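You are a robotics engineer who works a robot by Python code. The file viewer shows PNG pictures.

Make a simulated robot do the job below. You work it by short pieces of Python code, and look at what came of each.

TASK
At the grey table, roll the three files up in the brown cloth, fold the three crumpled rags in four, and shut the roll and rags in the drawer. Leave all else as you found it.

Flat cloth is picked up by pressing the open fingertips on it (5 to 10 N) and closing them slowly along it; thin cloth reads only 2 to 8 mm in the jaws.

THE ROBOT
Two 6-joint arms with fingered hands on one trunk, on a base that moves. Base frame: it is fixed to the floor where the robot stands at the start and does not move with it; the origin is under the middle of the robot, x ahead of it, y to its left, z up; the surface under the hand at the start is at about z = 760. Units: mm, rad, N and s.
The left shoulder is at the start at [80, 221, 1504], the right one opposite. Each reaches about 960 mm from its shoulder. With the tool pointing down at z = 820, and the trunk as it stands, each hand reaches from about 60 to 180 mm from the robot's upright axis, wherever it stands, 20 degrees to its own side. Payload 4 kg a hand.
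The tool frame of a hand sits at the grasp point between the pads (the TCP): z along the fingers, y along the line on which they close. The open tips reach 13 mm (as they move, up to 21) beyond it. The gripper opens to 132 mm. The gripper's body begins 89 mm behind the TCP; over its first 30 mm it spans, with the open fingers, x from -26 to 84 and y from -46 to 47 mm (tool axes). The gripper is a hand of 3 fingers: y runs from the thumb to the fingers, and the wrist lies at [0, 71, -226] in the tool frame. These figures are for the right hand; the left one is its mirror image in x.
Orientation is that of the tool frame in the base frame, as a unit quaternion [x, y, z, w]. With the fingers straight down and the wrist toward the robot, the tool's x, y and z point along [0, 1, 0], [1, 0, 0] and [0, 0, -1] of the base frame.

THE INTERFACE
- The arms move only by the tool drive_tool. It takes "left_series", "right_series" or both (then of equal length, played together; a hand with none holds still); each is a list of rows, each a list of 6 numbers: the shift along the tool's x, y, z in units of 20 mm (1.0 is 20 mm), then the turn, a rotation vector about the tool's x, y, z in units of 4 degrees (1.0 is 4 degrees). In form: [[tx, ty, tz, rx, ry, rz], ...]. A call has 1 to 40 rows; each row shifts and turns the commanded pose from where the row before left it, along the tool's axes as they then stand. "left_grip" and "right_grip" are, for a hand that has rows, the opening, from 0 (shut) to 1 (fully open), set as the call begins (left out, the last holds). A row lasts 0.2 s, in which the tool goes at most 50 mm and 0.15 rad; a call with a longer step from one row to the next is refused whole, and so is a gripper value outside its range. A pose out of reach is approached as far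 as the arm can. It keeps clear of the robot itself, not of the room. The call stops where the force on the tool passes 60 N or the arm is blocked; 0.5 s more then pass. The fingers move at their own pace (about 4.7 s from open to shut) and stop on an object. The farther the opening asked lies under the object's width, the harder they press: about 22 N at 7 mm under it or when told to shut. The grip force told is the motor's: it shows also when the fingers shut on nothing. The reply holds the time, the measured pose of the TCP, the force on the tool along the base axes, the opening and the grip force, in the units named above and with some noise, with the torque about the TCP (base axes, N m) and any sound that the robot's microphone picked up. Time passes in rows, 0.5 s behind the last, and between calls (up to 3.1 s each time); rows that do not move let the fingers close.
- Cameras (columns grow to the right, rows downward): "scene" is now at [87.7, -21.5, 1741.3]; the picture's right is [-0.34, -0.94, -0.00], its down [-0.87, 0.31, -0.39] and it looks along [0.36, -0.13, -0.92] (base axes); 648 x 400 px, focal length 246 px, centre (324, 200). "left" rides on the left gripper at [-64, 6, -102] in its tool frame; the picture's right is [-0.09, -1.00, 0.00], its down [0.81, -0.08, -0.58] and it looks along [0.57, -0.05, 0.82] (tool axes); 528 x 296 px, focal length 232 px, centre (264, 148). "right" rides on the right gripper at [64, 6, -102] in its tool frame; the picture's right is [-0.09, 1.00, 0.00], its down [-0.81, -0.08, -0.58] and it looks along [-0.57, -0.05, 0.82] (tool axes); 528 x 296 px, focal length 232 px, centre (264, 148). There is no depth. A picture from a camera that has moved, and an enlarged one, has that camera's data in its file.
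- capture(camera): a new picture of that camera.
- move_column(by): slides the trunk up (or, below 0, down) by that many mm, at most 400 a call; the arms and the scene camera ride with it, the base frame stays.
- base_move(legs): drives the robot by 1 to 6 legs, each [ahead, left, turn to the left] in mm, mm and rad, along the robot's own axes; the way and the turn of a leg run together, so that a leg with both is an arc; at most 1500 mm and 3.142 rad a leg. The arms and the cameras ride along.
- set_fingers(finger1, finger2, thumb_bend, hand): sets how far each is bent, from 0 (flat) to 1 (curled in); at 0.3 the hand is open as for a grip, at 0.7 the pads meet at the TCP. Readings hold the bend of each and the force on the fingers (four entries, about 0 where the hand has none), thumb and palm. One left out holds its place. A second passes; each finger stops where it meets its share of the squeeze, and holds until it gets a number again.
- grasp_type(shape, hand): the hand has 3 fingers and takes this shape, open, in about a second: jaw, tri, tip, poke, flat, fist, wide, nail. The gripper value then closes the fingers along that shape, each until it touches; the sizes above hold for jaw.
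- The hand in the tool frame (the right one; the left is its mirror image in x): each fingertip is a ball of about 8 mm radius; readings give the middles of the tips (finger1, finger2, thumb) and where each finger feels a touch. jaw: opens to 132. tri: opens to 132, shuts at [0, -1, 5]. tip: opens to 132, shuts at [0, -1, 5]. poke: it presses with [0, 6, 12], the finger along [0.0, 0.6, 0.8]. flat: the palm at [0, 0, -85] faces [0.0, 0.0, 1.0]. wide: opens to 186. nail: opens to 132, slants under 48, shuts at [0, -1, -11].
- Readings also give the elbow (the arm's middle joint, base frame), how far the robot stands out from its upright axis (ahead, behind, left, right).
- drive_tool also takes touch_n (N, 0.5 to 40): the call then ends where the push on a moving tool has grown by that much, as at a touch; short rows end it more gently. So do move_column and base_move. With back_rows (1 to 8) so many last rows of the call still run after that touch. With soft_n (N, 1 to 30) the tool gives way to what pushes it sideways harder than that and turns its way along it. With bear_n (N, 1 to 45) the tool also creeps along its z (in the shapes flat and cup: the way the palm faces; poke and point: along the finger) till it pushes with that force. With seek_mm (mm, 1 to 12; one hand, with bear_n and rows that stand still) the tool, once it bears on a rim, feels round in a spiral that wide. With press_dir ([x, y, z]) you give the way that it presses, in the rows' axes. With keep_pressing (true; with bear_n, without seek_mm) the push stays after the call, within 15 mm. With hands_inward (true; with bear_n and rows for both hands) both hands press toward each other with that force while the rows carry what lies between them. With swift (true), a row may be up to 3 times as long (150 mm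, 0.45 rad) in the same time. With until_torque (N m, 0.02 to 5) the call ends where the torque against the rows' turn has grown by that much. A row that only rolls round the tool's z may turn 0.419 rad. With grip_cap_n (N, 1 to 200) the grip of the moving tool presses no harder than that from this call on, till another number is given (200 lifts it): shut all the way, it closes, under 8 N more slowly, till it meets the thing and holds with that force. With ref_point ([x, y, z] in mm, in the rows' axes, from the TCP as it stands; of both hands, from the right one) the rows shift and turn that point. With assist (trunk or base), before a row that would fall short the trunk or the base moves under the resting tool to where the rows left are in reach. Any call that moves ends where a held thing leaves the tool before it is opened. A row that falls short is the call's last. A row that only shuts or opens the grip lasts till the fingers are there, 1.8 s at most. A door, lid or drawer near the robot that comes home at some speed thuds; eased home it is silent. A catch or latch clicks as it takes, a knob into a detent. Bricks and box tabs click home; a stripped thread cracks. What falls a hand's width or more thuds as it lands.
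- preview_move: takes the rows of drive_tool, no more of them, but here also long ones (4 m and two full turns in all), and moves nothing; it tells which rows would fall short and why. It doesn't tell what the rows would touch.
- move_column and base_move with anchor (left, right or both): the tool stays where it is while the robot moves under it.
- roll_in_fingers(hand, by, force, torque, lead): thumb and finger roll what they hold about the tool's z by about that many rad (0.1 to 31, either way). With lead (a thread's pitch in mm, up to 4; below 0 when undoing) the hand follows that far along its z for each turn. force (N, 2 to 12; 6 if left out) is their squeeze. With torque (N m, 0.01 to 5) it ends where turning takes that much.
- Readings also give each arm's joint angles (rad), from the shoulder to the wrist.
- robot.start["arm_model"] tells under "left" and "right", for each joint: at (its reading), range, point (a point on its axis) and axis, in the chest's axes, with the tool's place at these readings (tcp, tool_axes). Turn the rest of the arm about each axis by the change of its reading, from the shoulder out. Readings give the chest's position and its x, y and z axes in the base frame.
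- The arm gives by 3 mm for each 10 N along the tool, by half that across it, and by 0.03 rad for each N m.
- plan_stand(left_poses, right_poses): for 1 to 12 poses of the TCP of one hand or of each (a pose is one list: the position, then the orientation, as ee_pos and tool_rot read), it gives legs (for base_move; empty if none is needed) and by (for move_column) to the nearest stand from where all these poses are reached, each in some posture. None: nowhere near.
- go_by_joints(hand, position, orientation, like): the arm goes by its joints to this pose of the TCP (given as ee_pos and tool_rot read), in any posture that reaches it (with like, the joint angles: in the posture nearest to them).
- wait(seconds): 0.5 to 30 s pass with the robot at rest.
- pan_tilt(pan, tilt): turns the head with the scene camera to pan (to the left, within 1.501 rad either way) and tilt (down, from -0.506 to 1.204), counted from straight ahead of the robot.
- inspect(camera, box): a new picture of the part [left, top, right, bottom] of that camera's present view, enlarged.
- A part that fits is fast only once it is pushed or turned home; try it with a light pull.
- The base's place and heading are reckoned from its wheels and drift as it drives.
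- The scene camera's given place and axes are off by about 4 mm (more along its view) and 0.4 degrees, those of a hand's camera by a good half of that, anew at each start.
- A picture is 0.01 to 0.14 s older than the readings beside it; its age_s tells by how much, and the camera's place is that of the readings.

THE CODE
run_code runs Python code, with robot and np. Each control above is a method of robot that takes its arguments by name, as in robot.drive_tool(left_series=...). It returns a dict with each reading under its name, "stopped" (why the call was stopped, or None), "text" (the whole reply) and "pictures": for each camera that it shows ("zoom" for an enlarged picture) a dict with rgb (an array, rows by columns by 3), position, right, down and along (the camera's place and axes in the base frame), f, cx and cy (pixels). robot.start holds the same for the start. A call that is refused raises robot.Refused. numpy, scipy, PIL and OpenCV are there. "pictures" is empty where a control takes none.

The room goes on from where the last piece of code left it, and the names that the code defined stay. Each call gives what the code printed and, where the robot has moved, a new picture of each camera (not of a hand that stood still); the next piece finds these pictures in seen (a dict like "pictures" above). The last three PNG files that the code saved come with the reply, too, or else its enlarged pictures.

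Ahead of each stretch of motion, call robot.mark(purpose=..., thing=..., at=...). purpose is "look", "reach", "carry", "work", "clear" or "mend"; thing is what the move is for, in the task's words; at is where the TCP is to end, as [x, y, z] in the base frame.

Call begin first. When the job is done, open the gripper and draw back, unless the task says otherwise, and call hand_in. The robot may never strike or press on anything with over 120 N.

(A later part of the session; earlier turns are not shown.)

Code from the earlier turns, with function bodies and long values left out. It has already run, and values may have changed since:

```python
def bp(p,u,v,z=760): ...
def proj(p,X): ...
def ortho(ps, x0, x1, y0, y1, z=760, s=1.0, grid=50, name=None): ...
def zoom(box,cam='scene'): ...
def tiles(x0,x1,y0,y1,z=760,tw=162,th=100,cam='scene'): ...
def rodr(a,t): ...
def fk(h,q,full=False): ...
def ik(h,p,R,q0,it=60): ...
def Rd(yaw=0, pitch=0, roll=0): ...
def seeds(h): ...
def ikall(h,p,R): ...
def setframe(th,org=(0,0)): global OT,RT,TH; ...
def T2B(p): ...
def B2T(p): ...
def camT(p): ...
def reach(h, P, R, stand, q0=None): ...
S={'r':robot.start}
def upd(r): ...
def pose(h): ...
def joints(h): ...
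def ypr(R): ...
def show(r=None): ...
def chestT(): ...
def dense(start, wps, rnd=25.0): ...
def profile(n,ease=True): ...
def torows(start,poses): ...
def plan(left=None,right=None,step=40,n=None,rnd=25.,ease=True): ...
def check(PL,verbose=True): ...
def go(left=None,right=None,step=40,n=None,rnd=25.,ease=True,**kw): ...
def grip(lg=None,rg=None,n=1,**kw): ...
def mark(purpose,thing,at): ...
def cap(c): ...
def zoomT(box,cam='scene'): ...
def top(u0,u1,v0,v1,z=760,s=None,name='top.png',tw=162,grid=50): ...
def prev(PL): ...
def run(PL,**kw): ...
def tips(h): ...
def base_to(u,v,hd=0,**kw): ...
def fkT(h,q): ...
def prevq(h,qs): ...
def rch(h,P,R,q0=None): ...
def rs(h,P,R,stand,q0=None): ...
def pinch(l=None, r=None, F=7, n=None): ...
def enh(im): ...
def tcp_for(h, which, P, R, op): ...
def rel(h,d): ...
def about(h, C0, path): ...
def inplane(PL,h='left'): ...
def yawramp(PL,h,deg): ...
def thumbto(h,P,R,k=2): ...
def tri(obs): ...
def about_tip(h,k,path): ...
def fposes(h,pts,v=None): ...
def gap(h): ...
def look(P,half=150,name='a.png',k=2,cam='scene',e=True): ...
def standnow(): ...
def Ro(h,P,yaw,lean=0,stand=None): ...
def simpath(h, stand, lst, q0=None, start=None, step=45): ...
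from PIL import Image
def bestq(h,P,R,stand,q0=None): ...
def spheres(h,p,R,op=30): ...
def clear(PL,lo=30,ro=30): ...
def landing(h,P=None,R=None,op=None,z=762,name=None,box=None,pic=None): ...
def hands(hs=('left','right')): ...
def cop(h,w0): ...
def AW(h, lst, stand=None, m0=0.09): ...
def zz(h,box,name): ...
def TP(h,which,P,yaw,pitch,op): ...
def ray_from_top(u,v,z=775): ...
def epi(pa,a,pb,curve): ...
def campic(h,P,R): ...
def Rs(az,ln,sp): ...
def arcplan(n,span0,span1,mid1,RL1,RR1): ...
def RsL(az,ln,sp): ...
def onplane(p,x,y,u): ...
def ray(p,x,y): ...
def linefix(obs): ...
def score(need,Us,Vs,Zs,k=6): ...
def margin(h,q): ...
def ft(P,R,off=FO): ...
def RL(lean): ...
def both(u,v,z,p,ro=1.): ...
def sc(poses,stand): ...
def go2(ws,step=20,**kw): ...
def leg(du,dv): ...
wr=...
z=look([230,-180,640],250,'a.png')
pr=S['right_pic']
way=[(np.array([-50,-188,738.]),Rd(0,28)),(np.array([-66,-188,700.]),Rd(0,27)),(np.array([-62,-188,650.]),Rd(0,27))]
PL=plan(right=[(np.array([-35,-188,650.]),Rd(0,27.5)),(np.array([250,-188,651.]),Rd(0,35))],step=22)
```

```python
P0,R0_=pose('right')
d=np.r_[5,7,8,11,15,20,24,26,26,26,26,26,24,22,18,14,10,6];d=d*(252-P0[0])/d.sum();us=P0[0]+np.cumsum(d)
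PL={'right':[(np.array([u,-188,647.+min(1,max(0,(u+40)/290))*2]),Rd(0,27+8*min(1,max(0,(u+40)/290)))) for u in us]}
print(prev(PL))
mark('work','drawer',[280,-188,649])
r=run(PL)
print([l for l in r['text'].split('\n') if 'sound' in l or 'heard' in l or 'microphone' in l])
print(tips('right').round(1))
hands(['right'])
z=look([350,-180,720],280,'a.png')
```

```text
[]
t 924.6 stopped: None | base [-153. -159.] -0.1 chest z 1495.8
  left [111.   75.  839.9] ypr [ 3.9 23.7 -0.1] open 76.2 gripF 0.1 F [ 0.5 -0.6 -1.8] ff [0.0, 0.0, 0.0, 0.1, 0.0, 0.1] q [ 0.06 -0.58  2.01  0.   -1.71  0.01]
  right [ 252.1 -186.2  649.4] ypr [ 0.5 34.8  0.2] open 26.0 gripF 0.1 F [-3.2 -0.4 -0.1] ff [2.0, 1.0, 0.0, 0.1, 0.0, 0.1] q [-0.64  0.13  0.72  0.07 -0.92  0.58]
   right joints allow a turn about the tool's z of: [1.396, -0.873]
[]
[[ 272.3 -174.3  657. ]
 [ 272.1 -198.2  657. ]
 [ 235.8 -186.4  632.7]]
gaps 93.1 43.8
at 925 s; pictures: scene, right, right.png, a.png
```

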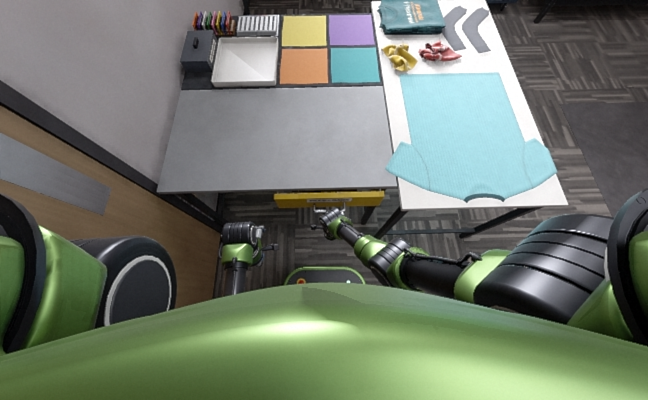

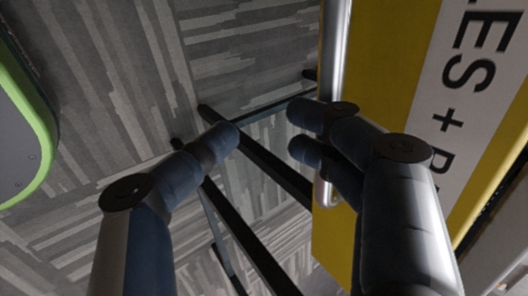

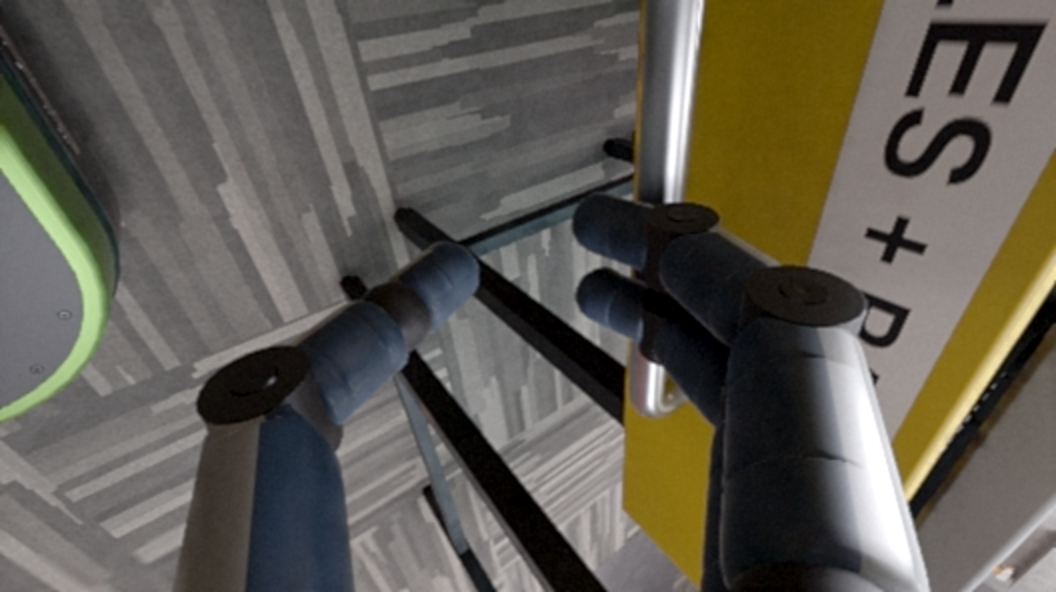

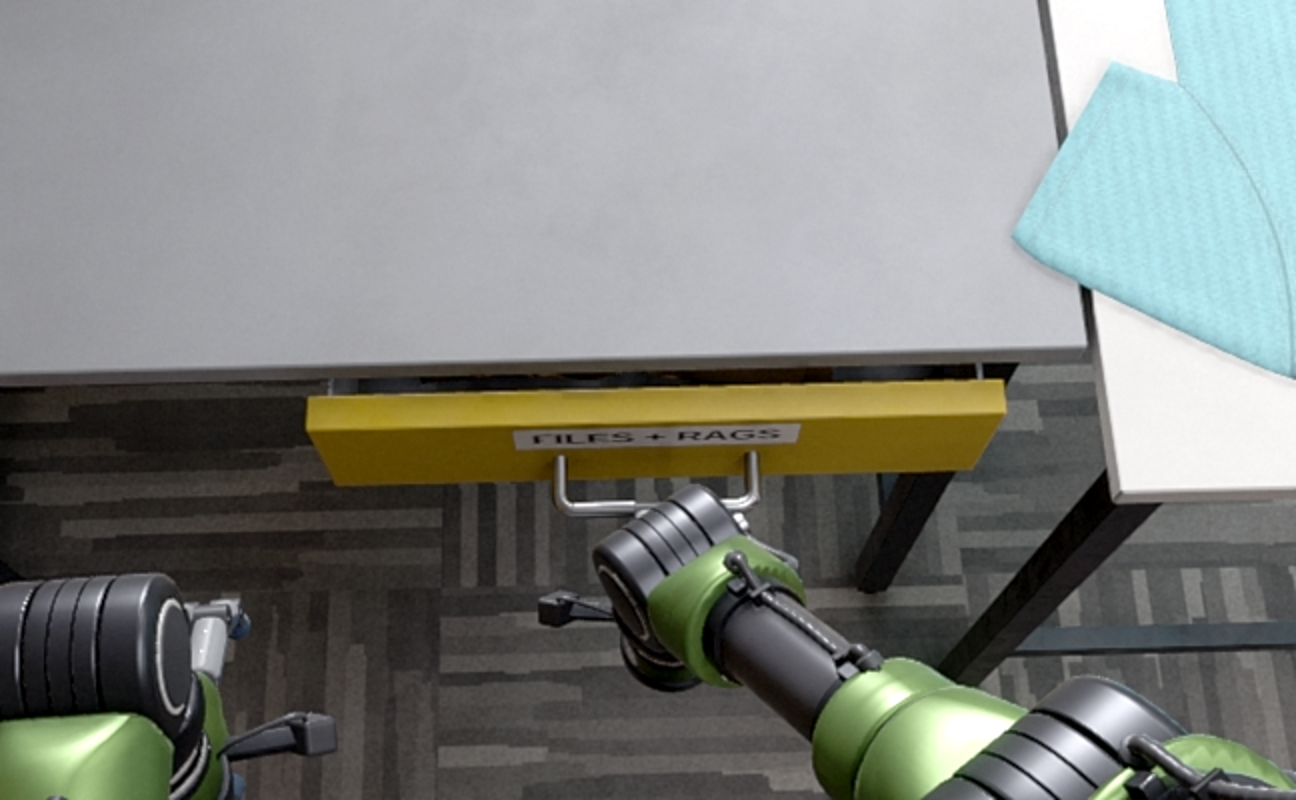

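```python
r=go(right=[(np.array([298,-186.5,649.]),Rd(0,35))],step=3,ease=False,touch_n=8)
print(r['text'][:200]);print([l for l in r['text'].split('\n') if any(k in l for k in('sound','heard','microphone','click','thud'))])
print(tips('right').round(1))
hands(['right'])
z=look([350,-180,720],280,'a.png')
```

```text
t 928.4 stopped: stopped in row 16 (right hand): the force on the tool changed by as much as was asked; the commanded pose now lies on the row's line, as far along as the tool got | base [-153. -159.] -0.1 chest z 1495.8
  left [110.8  74.9 839.9] ypr [ 3.8 23.8  0. ] open 76.2 gripF 0.0 F [ 0.9 -1.1 -1.3] ff [0.1, 0.0, 0.0, 0.0, 0.0, 0.0] q [ 0.06 -0.58  2.01  0.   -1.71  0.01]
  right [ 289.1 -186.3  648.2] ypr [ 0.1 35.6 -0. ] open 24.4 gripF 0.1 F [-7.6  0.3  2.3] ff [5.3, 2.0, 0.1, 0.0, 0.0, 0.0] q [-0.59  0.28  0.49  0.05 -0.83  0.55]
   right joints allow a turn about the tool's z of: [1.745, -0.175] | heard: thud | stopped in row 16 (right hand): the force on the tool changed by as much as was asked; the commanded pose now lies on the row's line, as far along as the tool got
time: 928.4
left_ee_pos: [121.9, 55.0, 839.9]
left_tool_rot: [0.727, 0.655, 0.138, 0.153]
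left_contact_force: [0.7, -1.2, -1.3]
left_ft_torque: [0.2, 0.07, 0.06]
left_opening: 76.2
left_grip_force: 0.
['heard: thud']
[[ 308.7 -174.4  655.7]
 [ 308.2 -198.4  655.7]
 [ 273.1 -186.4  631.3]]
gaps 93.1 43.0
at 928 s; pictures: scene, right, right.png, a.png
```

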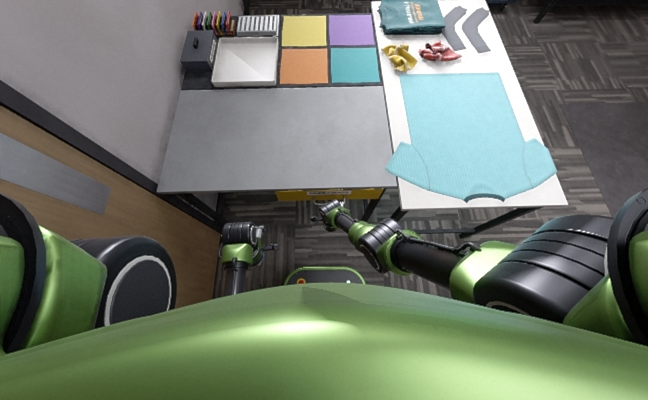

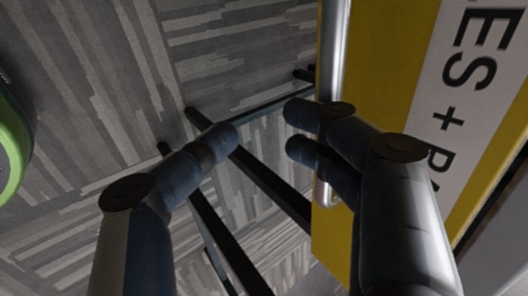

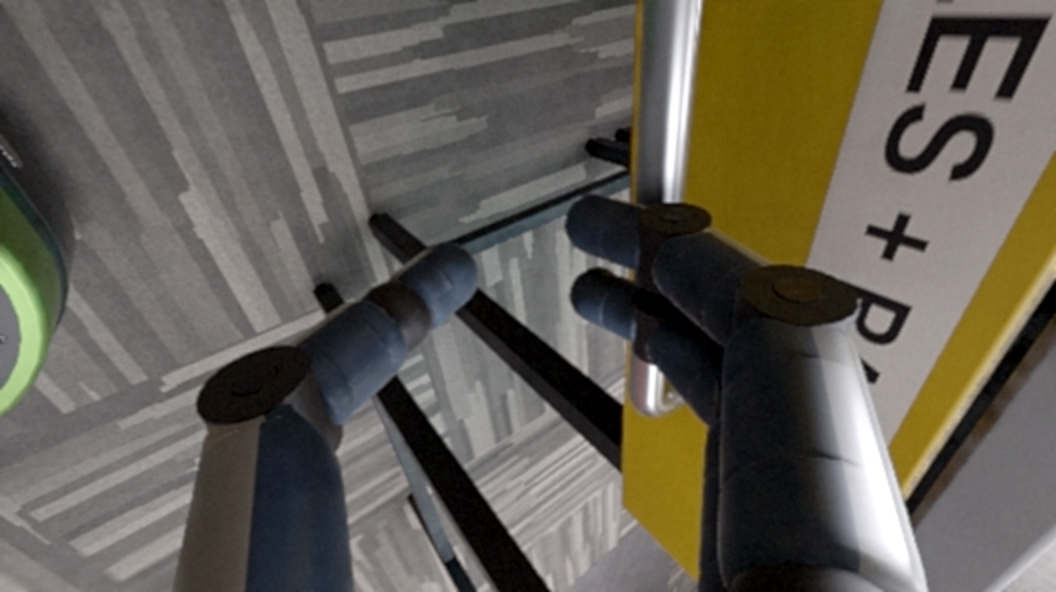

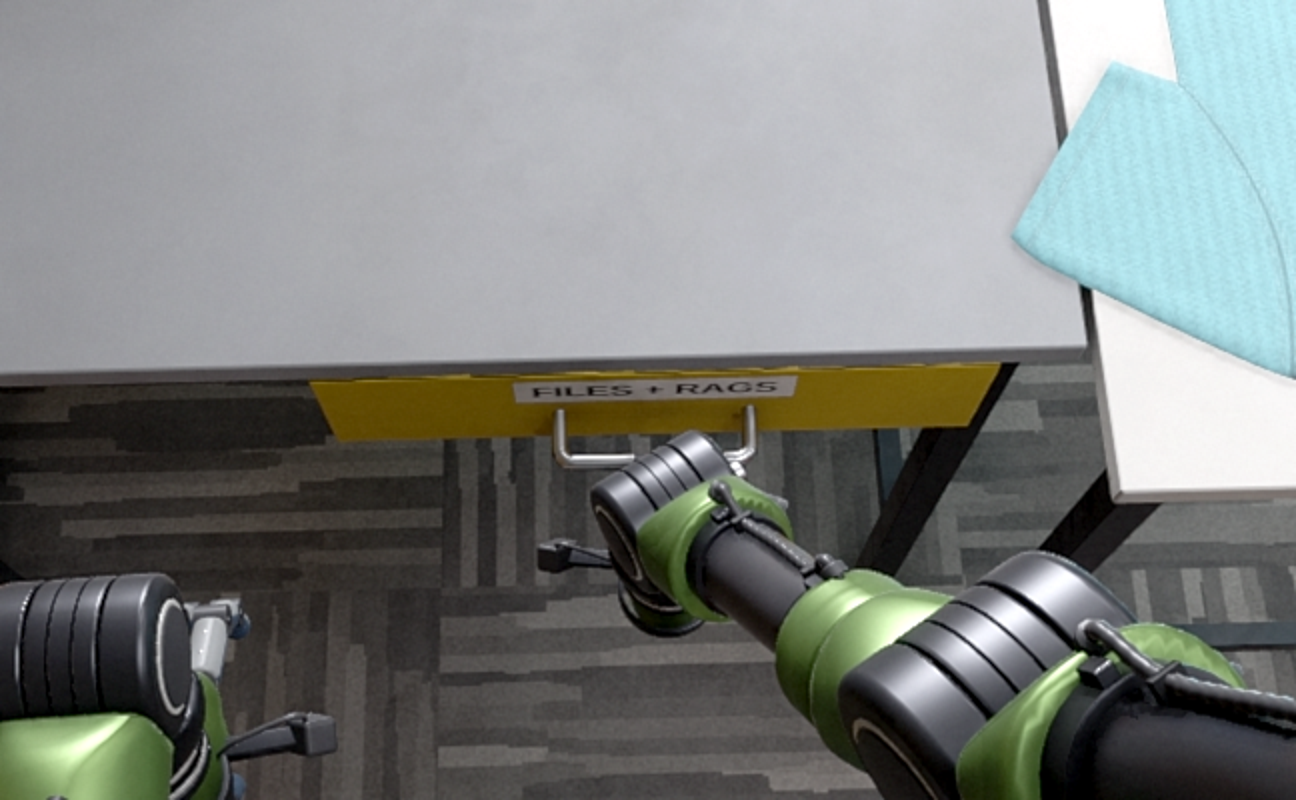

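```python
way=[(np.array([225,-195,660.]),Rd(0,34)),(np.array([150,-290,750.]),Rd(0,29)),(np.array([115,-385,835.]),Rd(-3,25))]
PL=plan(right=way,step=36,rnd=30.);print(len(PL['right']),prev(PL),clear(PL,76,76).min())
mark('clear','drawer',way[-1][0])
r=run(PL,rg=90)
print([l for l in r['text'].split('\n') if 'heard' in l])
z=look([350,-180,720],280,'a.png')
print('bar',[bp(z,x/2,y/2,668).round(1) for x,y in((570,463),(745,458))])
p=cap('scene');zf=zoomT([200,170,460,300]);Image.fromarray(enh(zf['rgb'])).resize((zf['rgb'].shape[1]*2,zf['rgb'].shape[0]*2),Image.BICUBIC).save('b.png')
zt=zoomT([140,0,580,215]);Image.fromarray(zt['rgb']).resize((zt['rgb'].shape[1]*2,zt['rgb'].shape[0]*2),Image.BICUBIC).save('c.png')
```

```text
12 [] 146
t 931.4 stopped: None | base [-153. -159.] -0.1 chest z 1495.8
  left [110.6  74.6 840.1] ypr [ 3.8 23.9  0.1] open 76.2 gripF 0.1 F [ 0.5 -0.9 -1.6] ff [0.1, 0.1, 0.0, 0.0, 0.0, 0.1] q [ 0.06 -0.58  2.01  0.   -1.71  0.01]
  right [ 116.5 -383.7  835.4] ypr [-3.3 24.7  0.5] open 90.9 gripF 0.0 F [-0.   0.8  0.3] ff [0.0, 0.1, 0.1, 0.1, 0.0, 0.1] q [ 0.03 -0.57  1.99  0.01 -1.69  0.02]
   right joints allow a turn about the tool's z of: [0.349, -2.967]
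[]
bar [array([ 323.6, -121.1,  668. ]), array([ 326.8, -248.5,  668. ])]
at 931 s; pictures: scene, right, a.png, b.png, c.png
```

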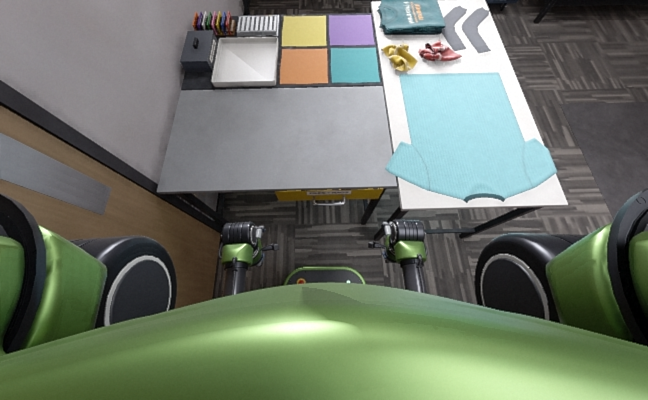

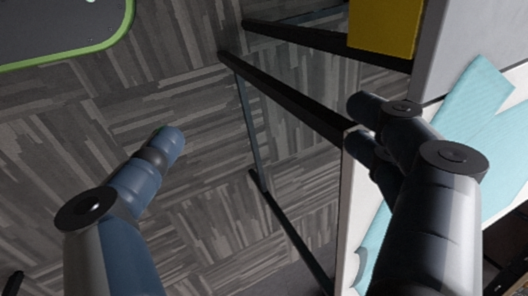

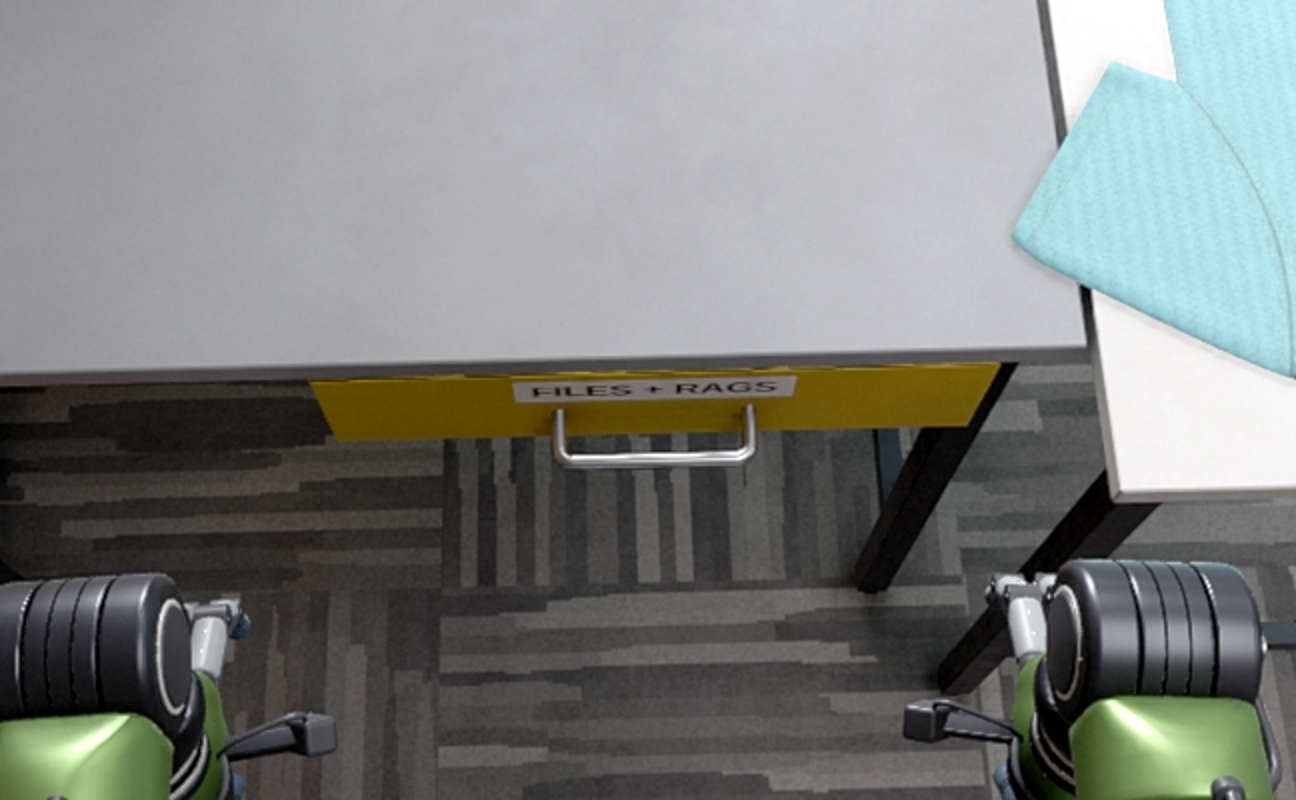

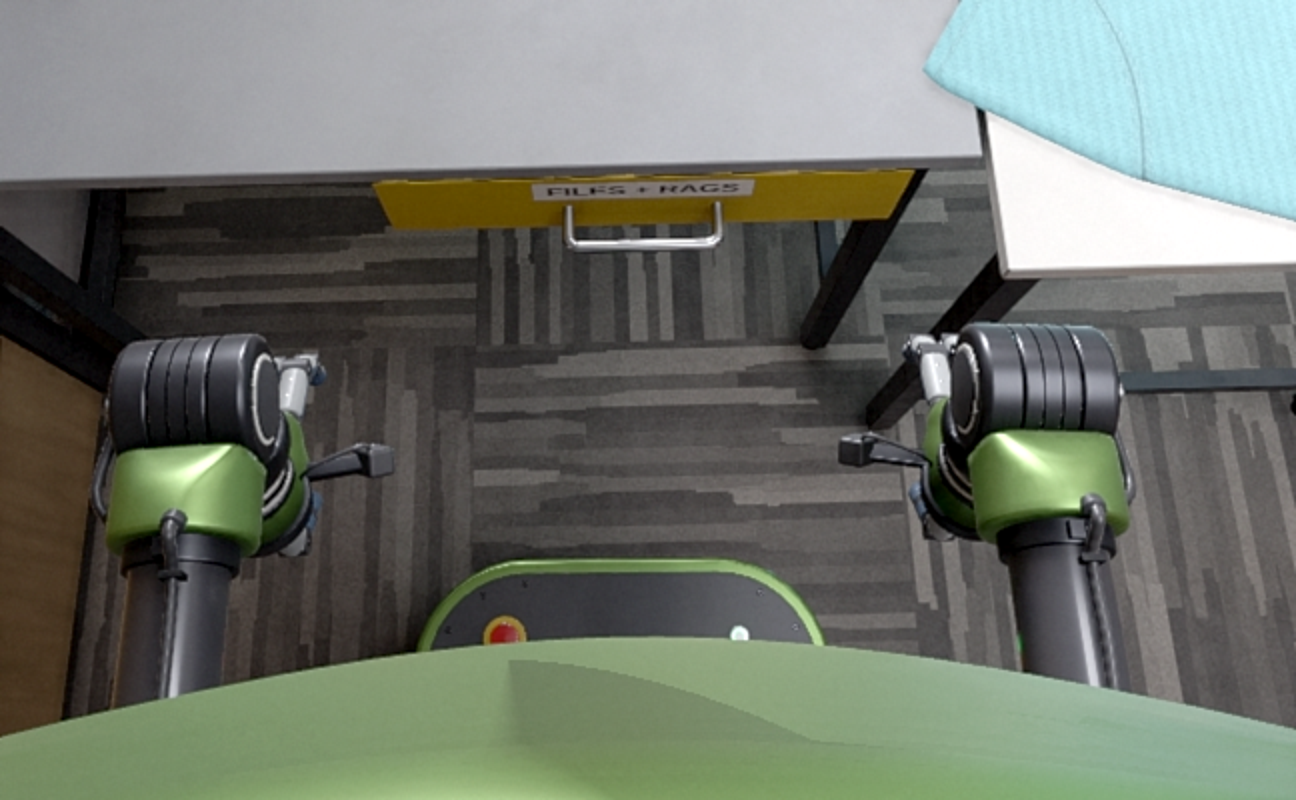

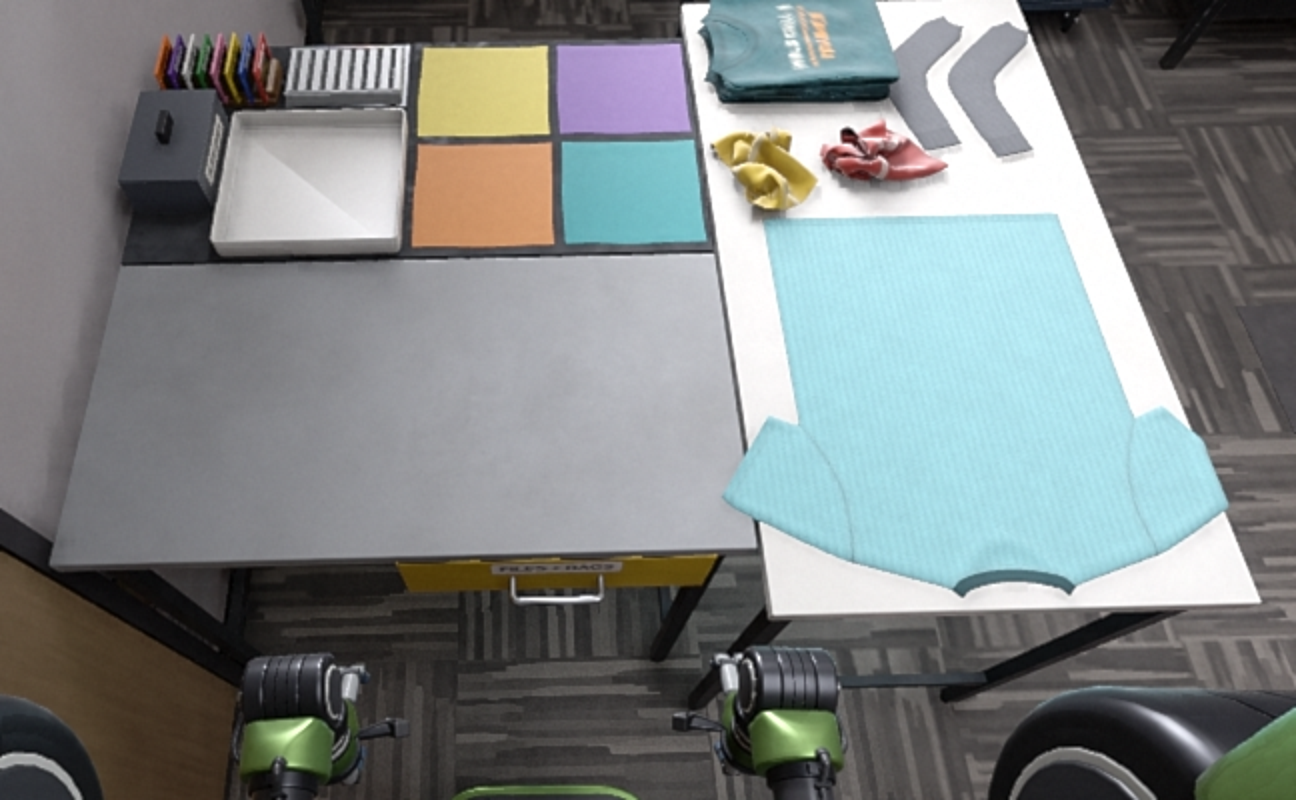

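Request:
hand_in()

```text
Handed in.
```

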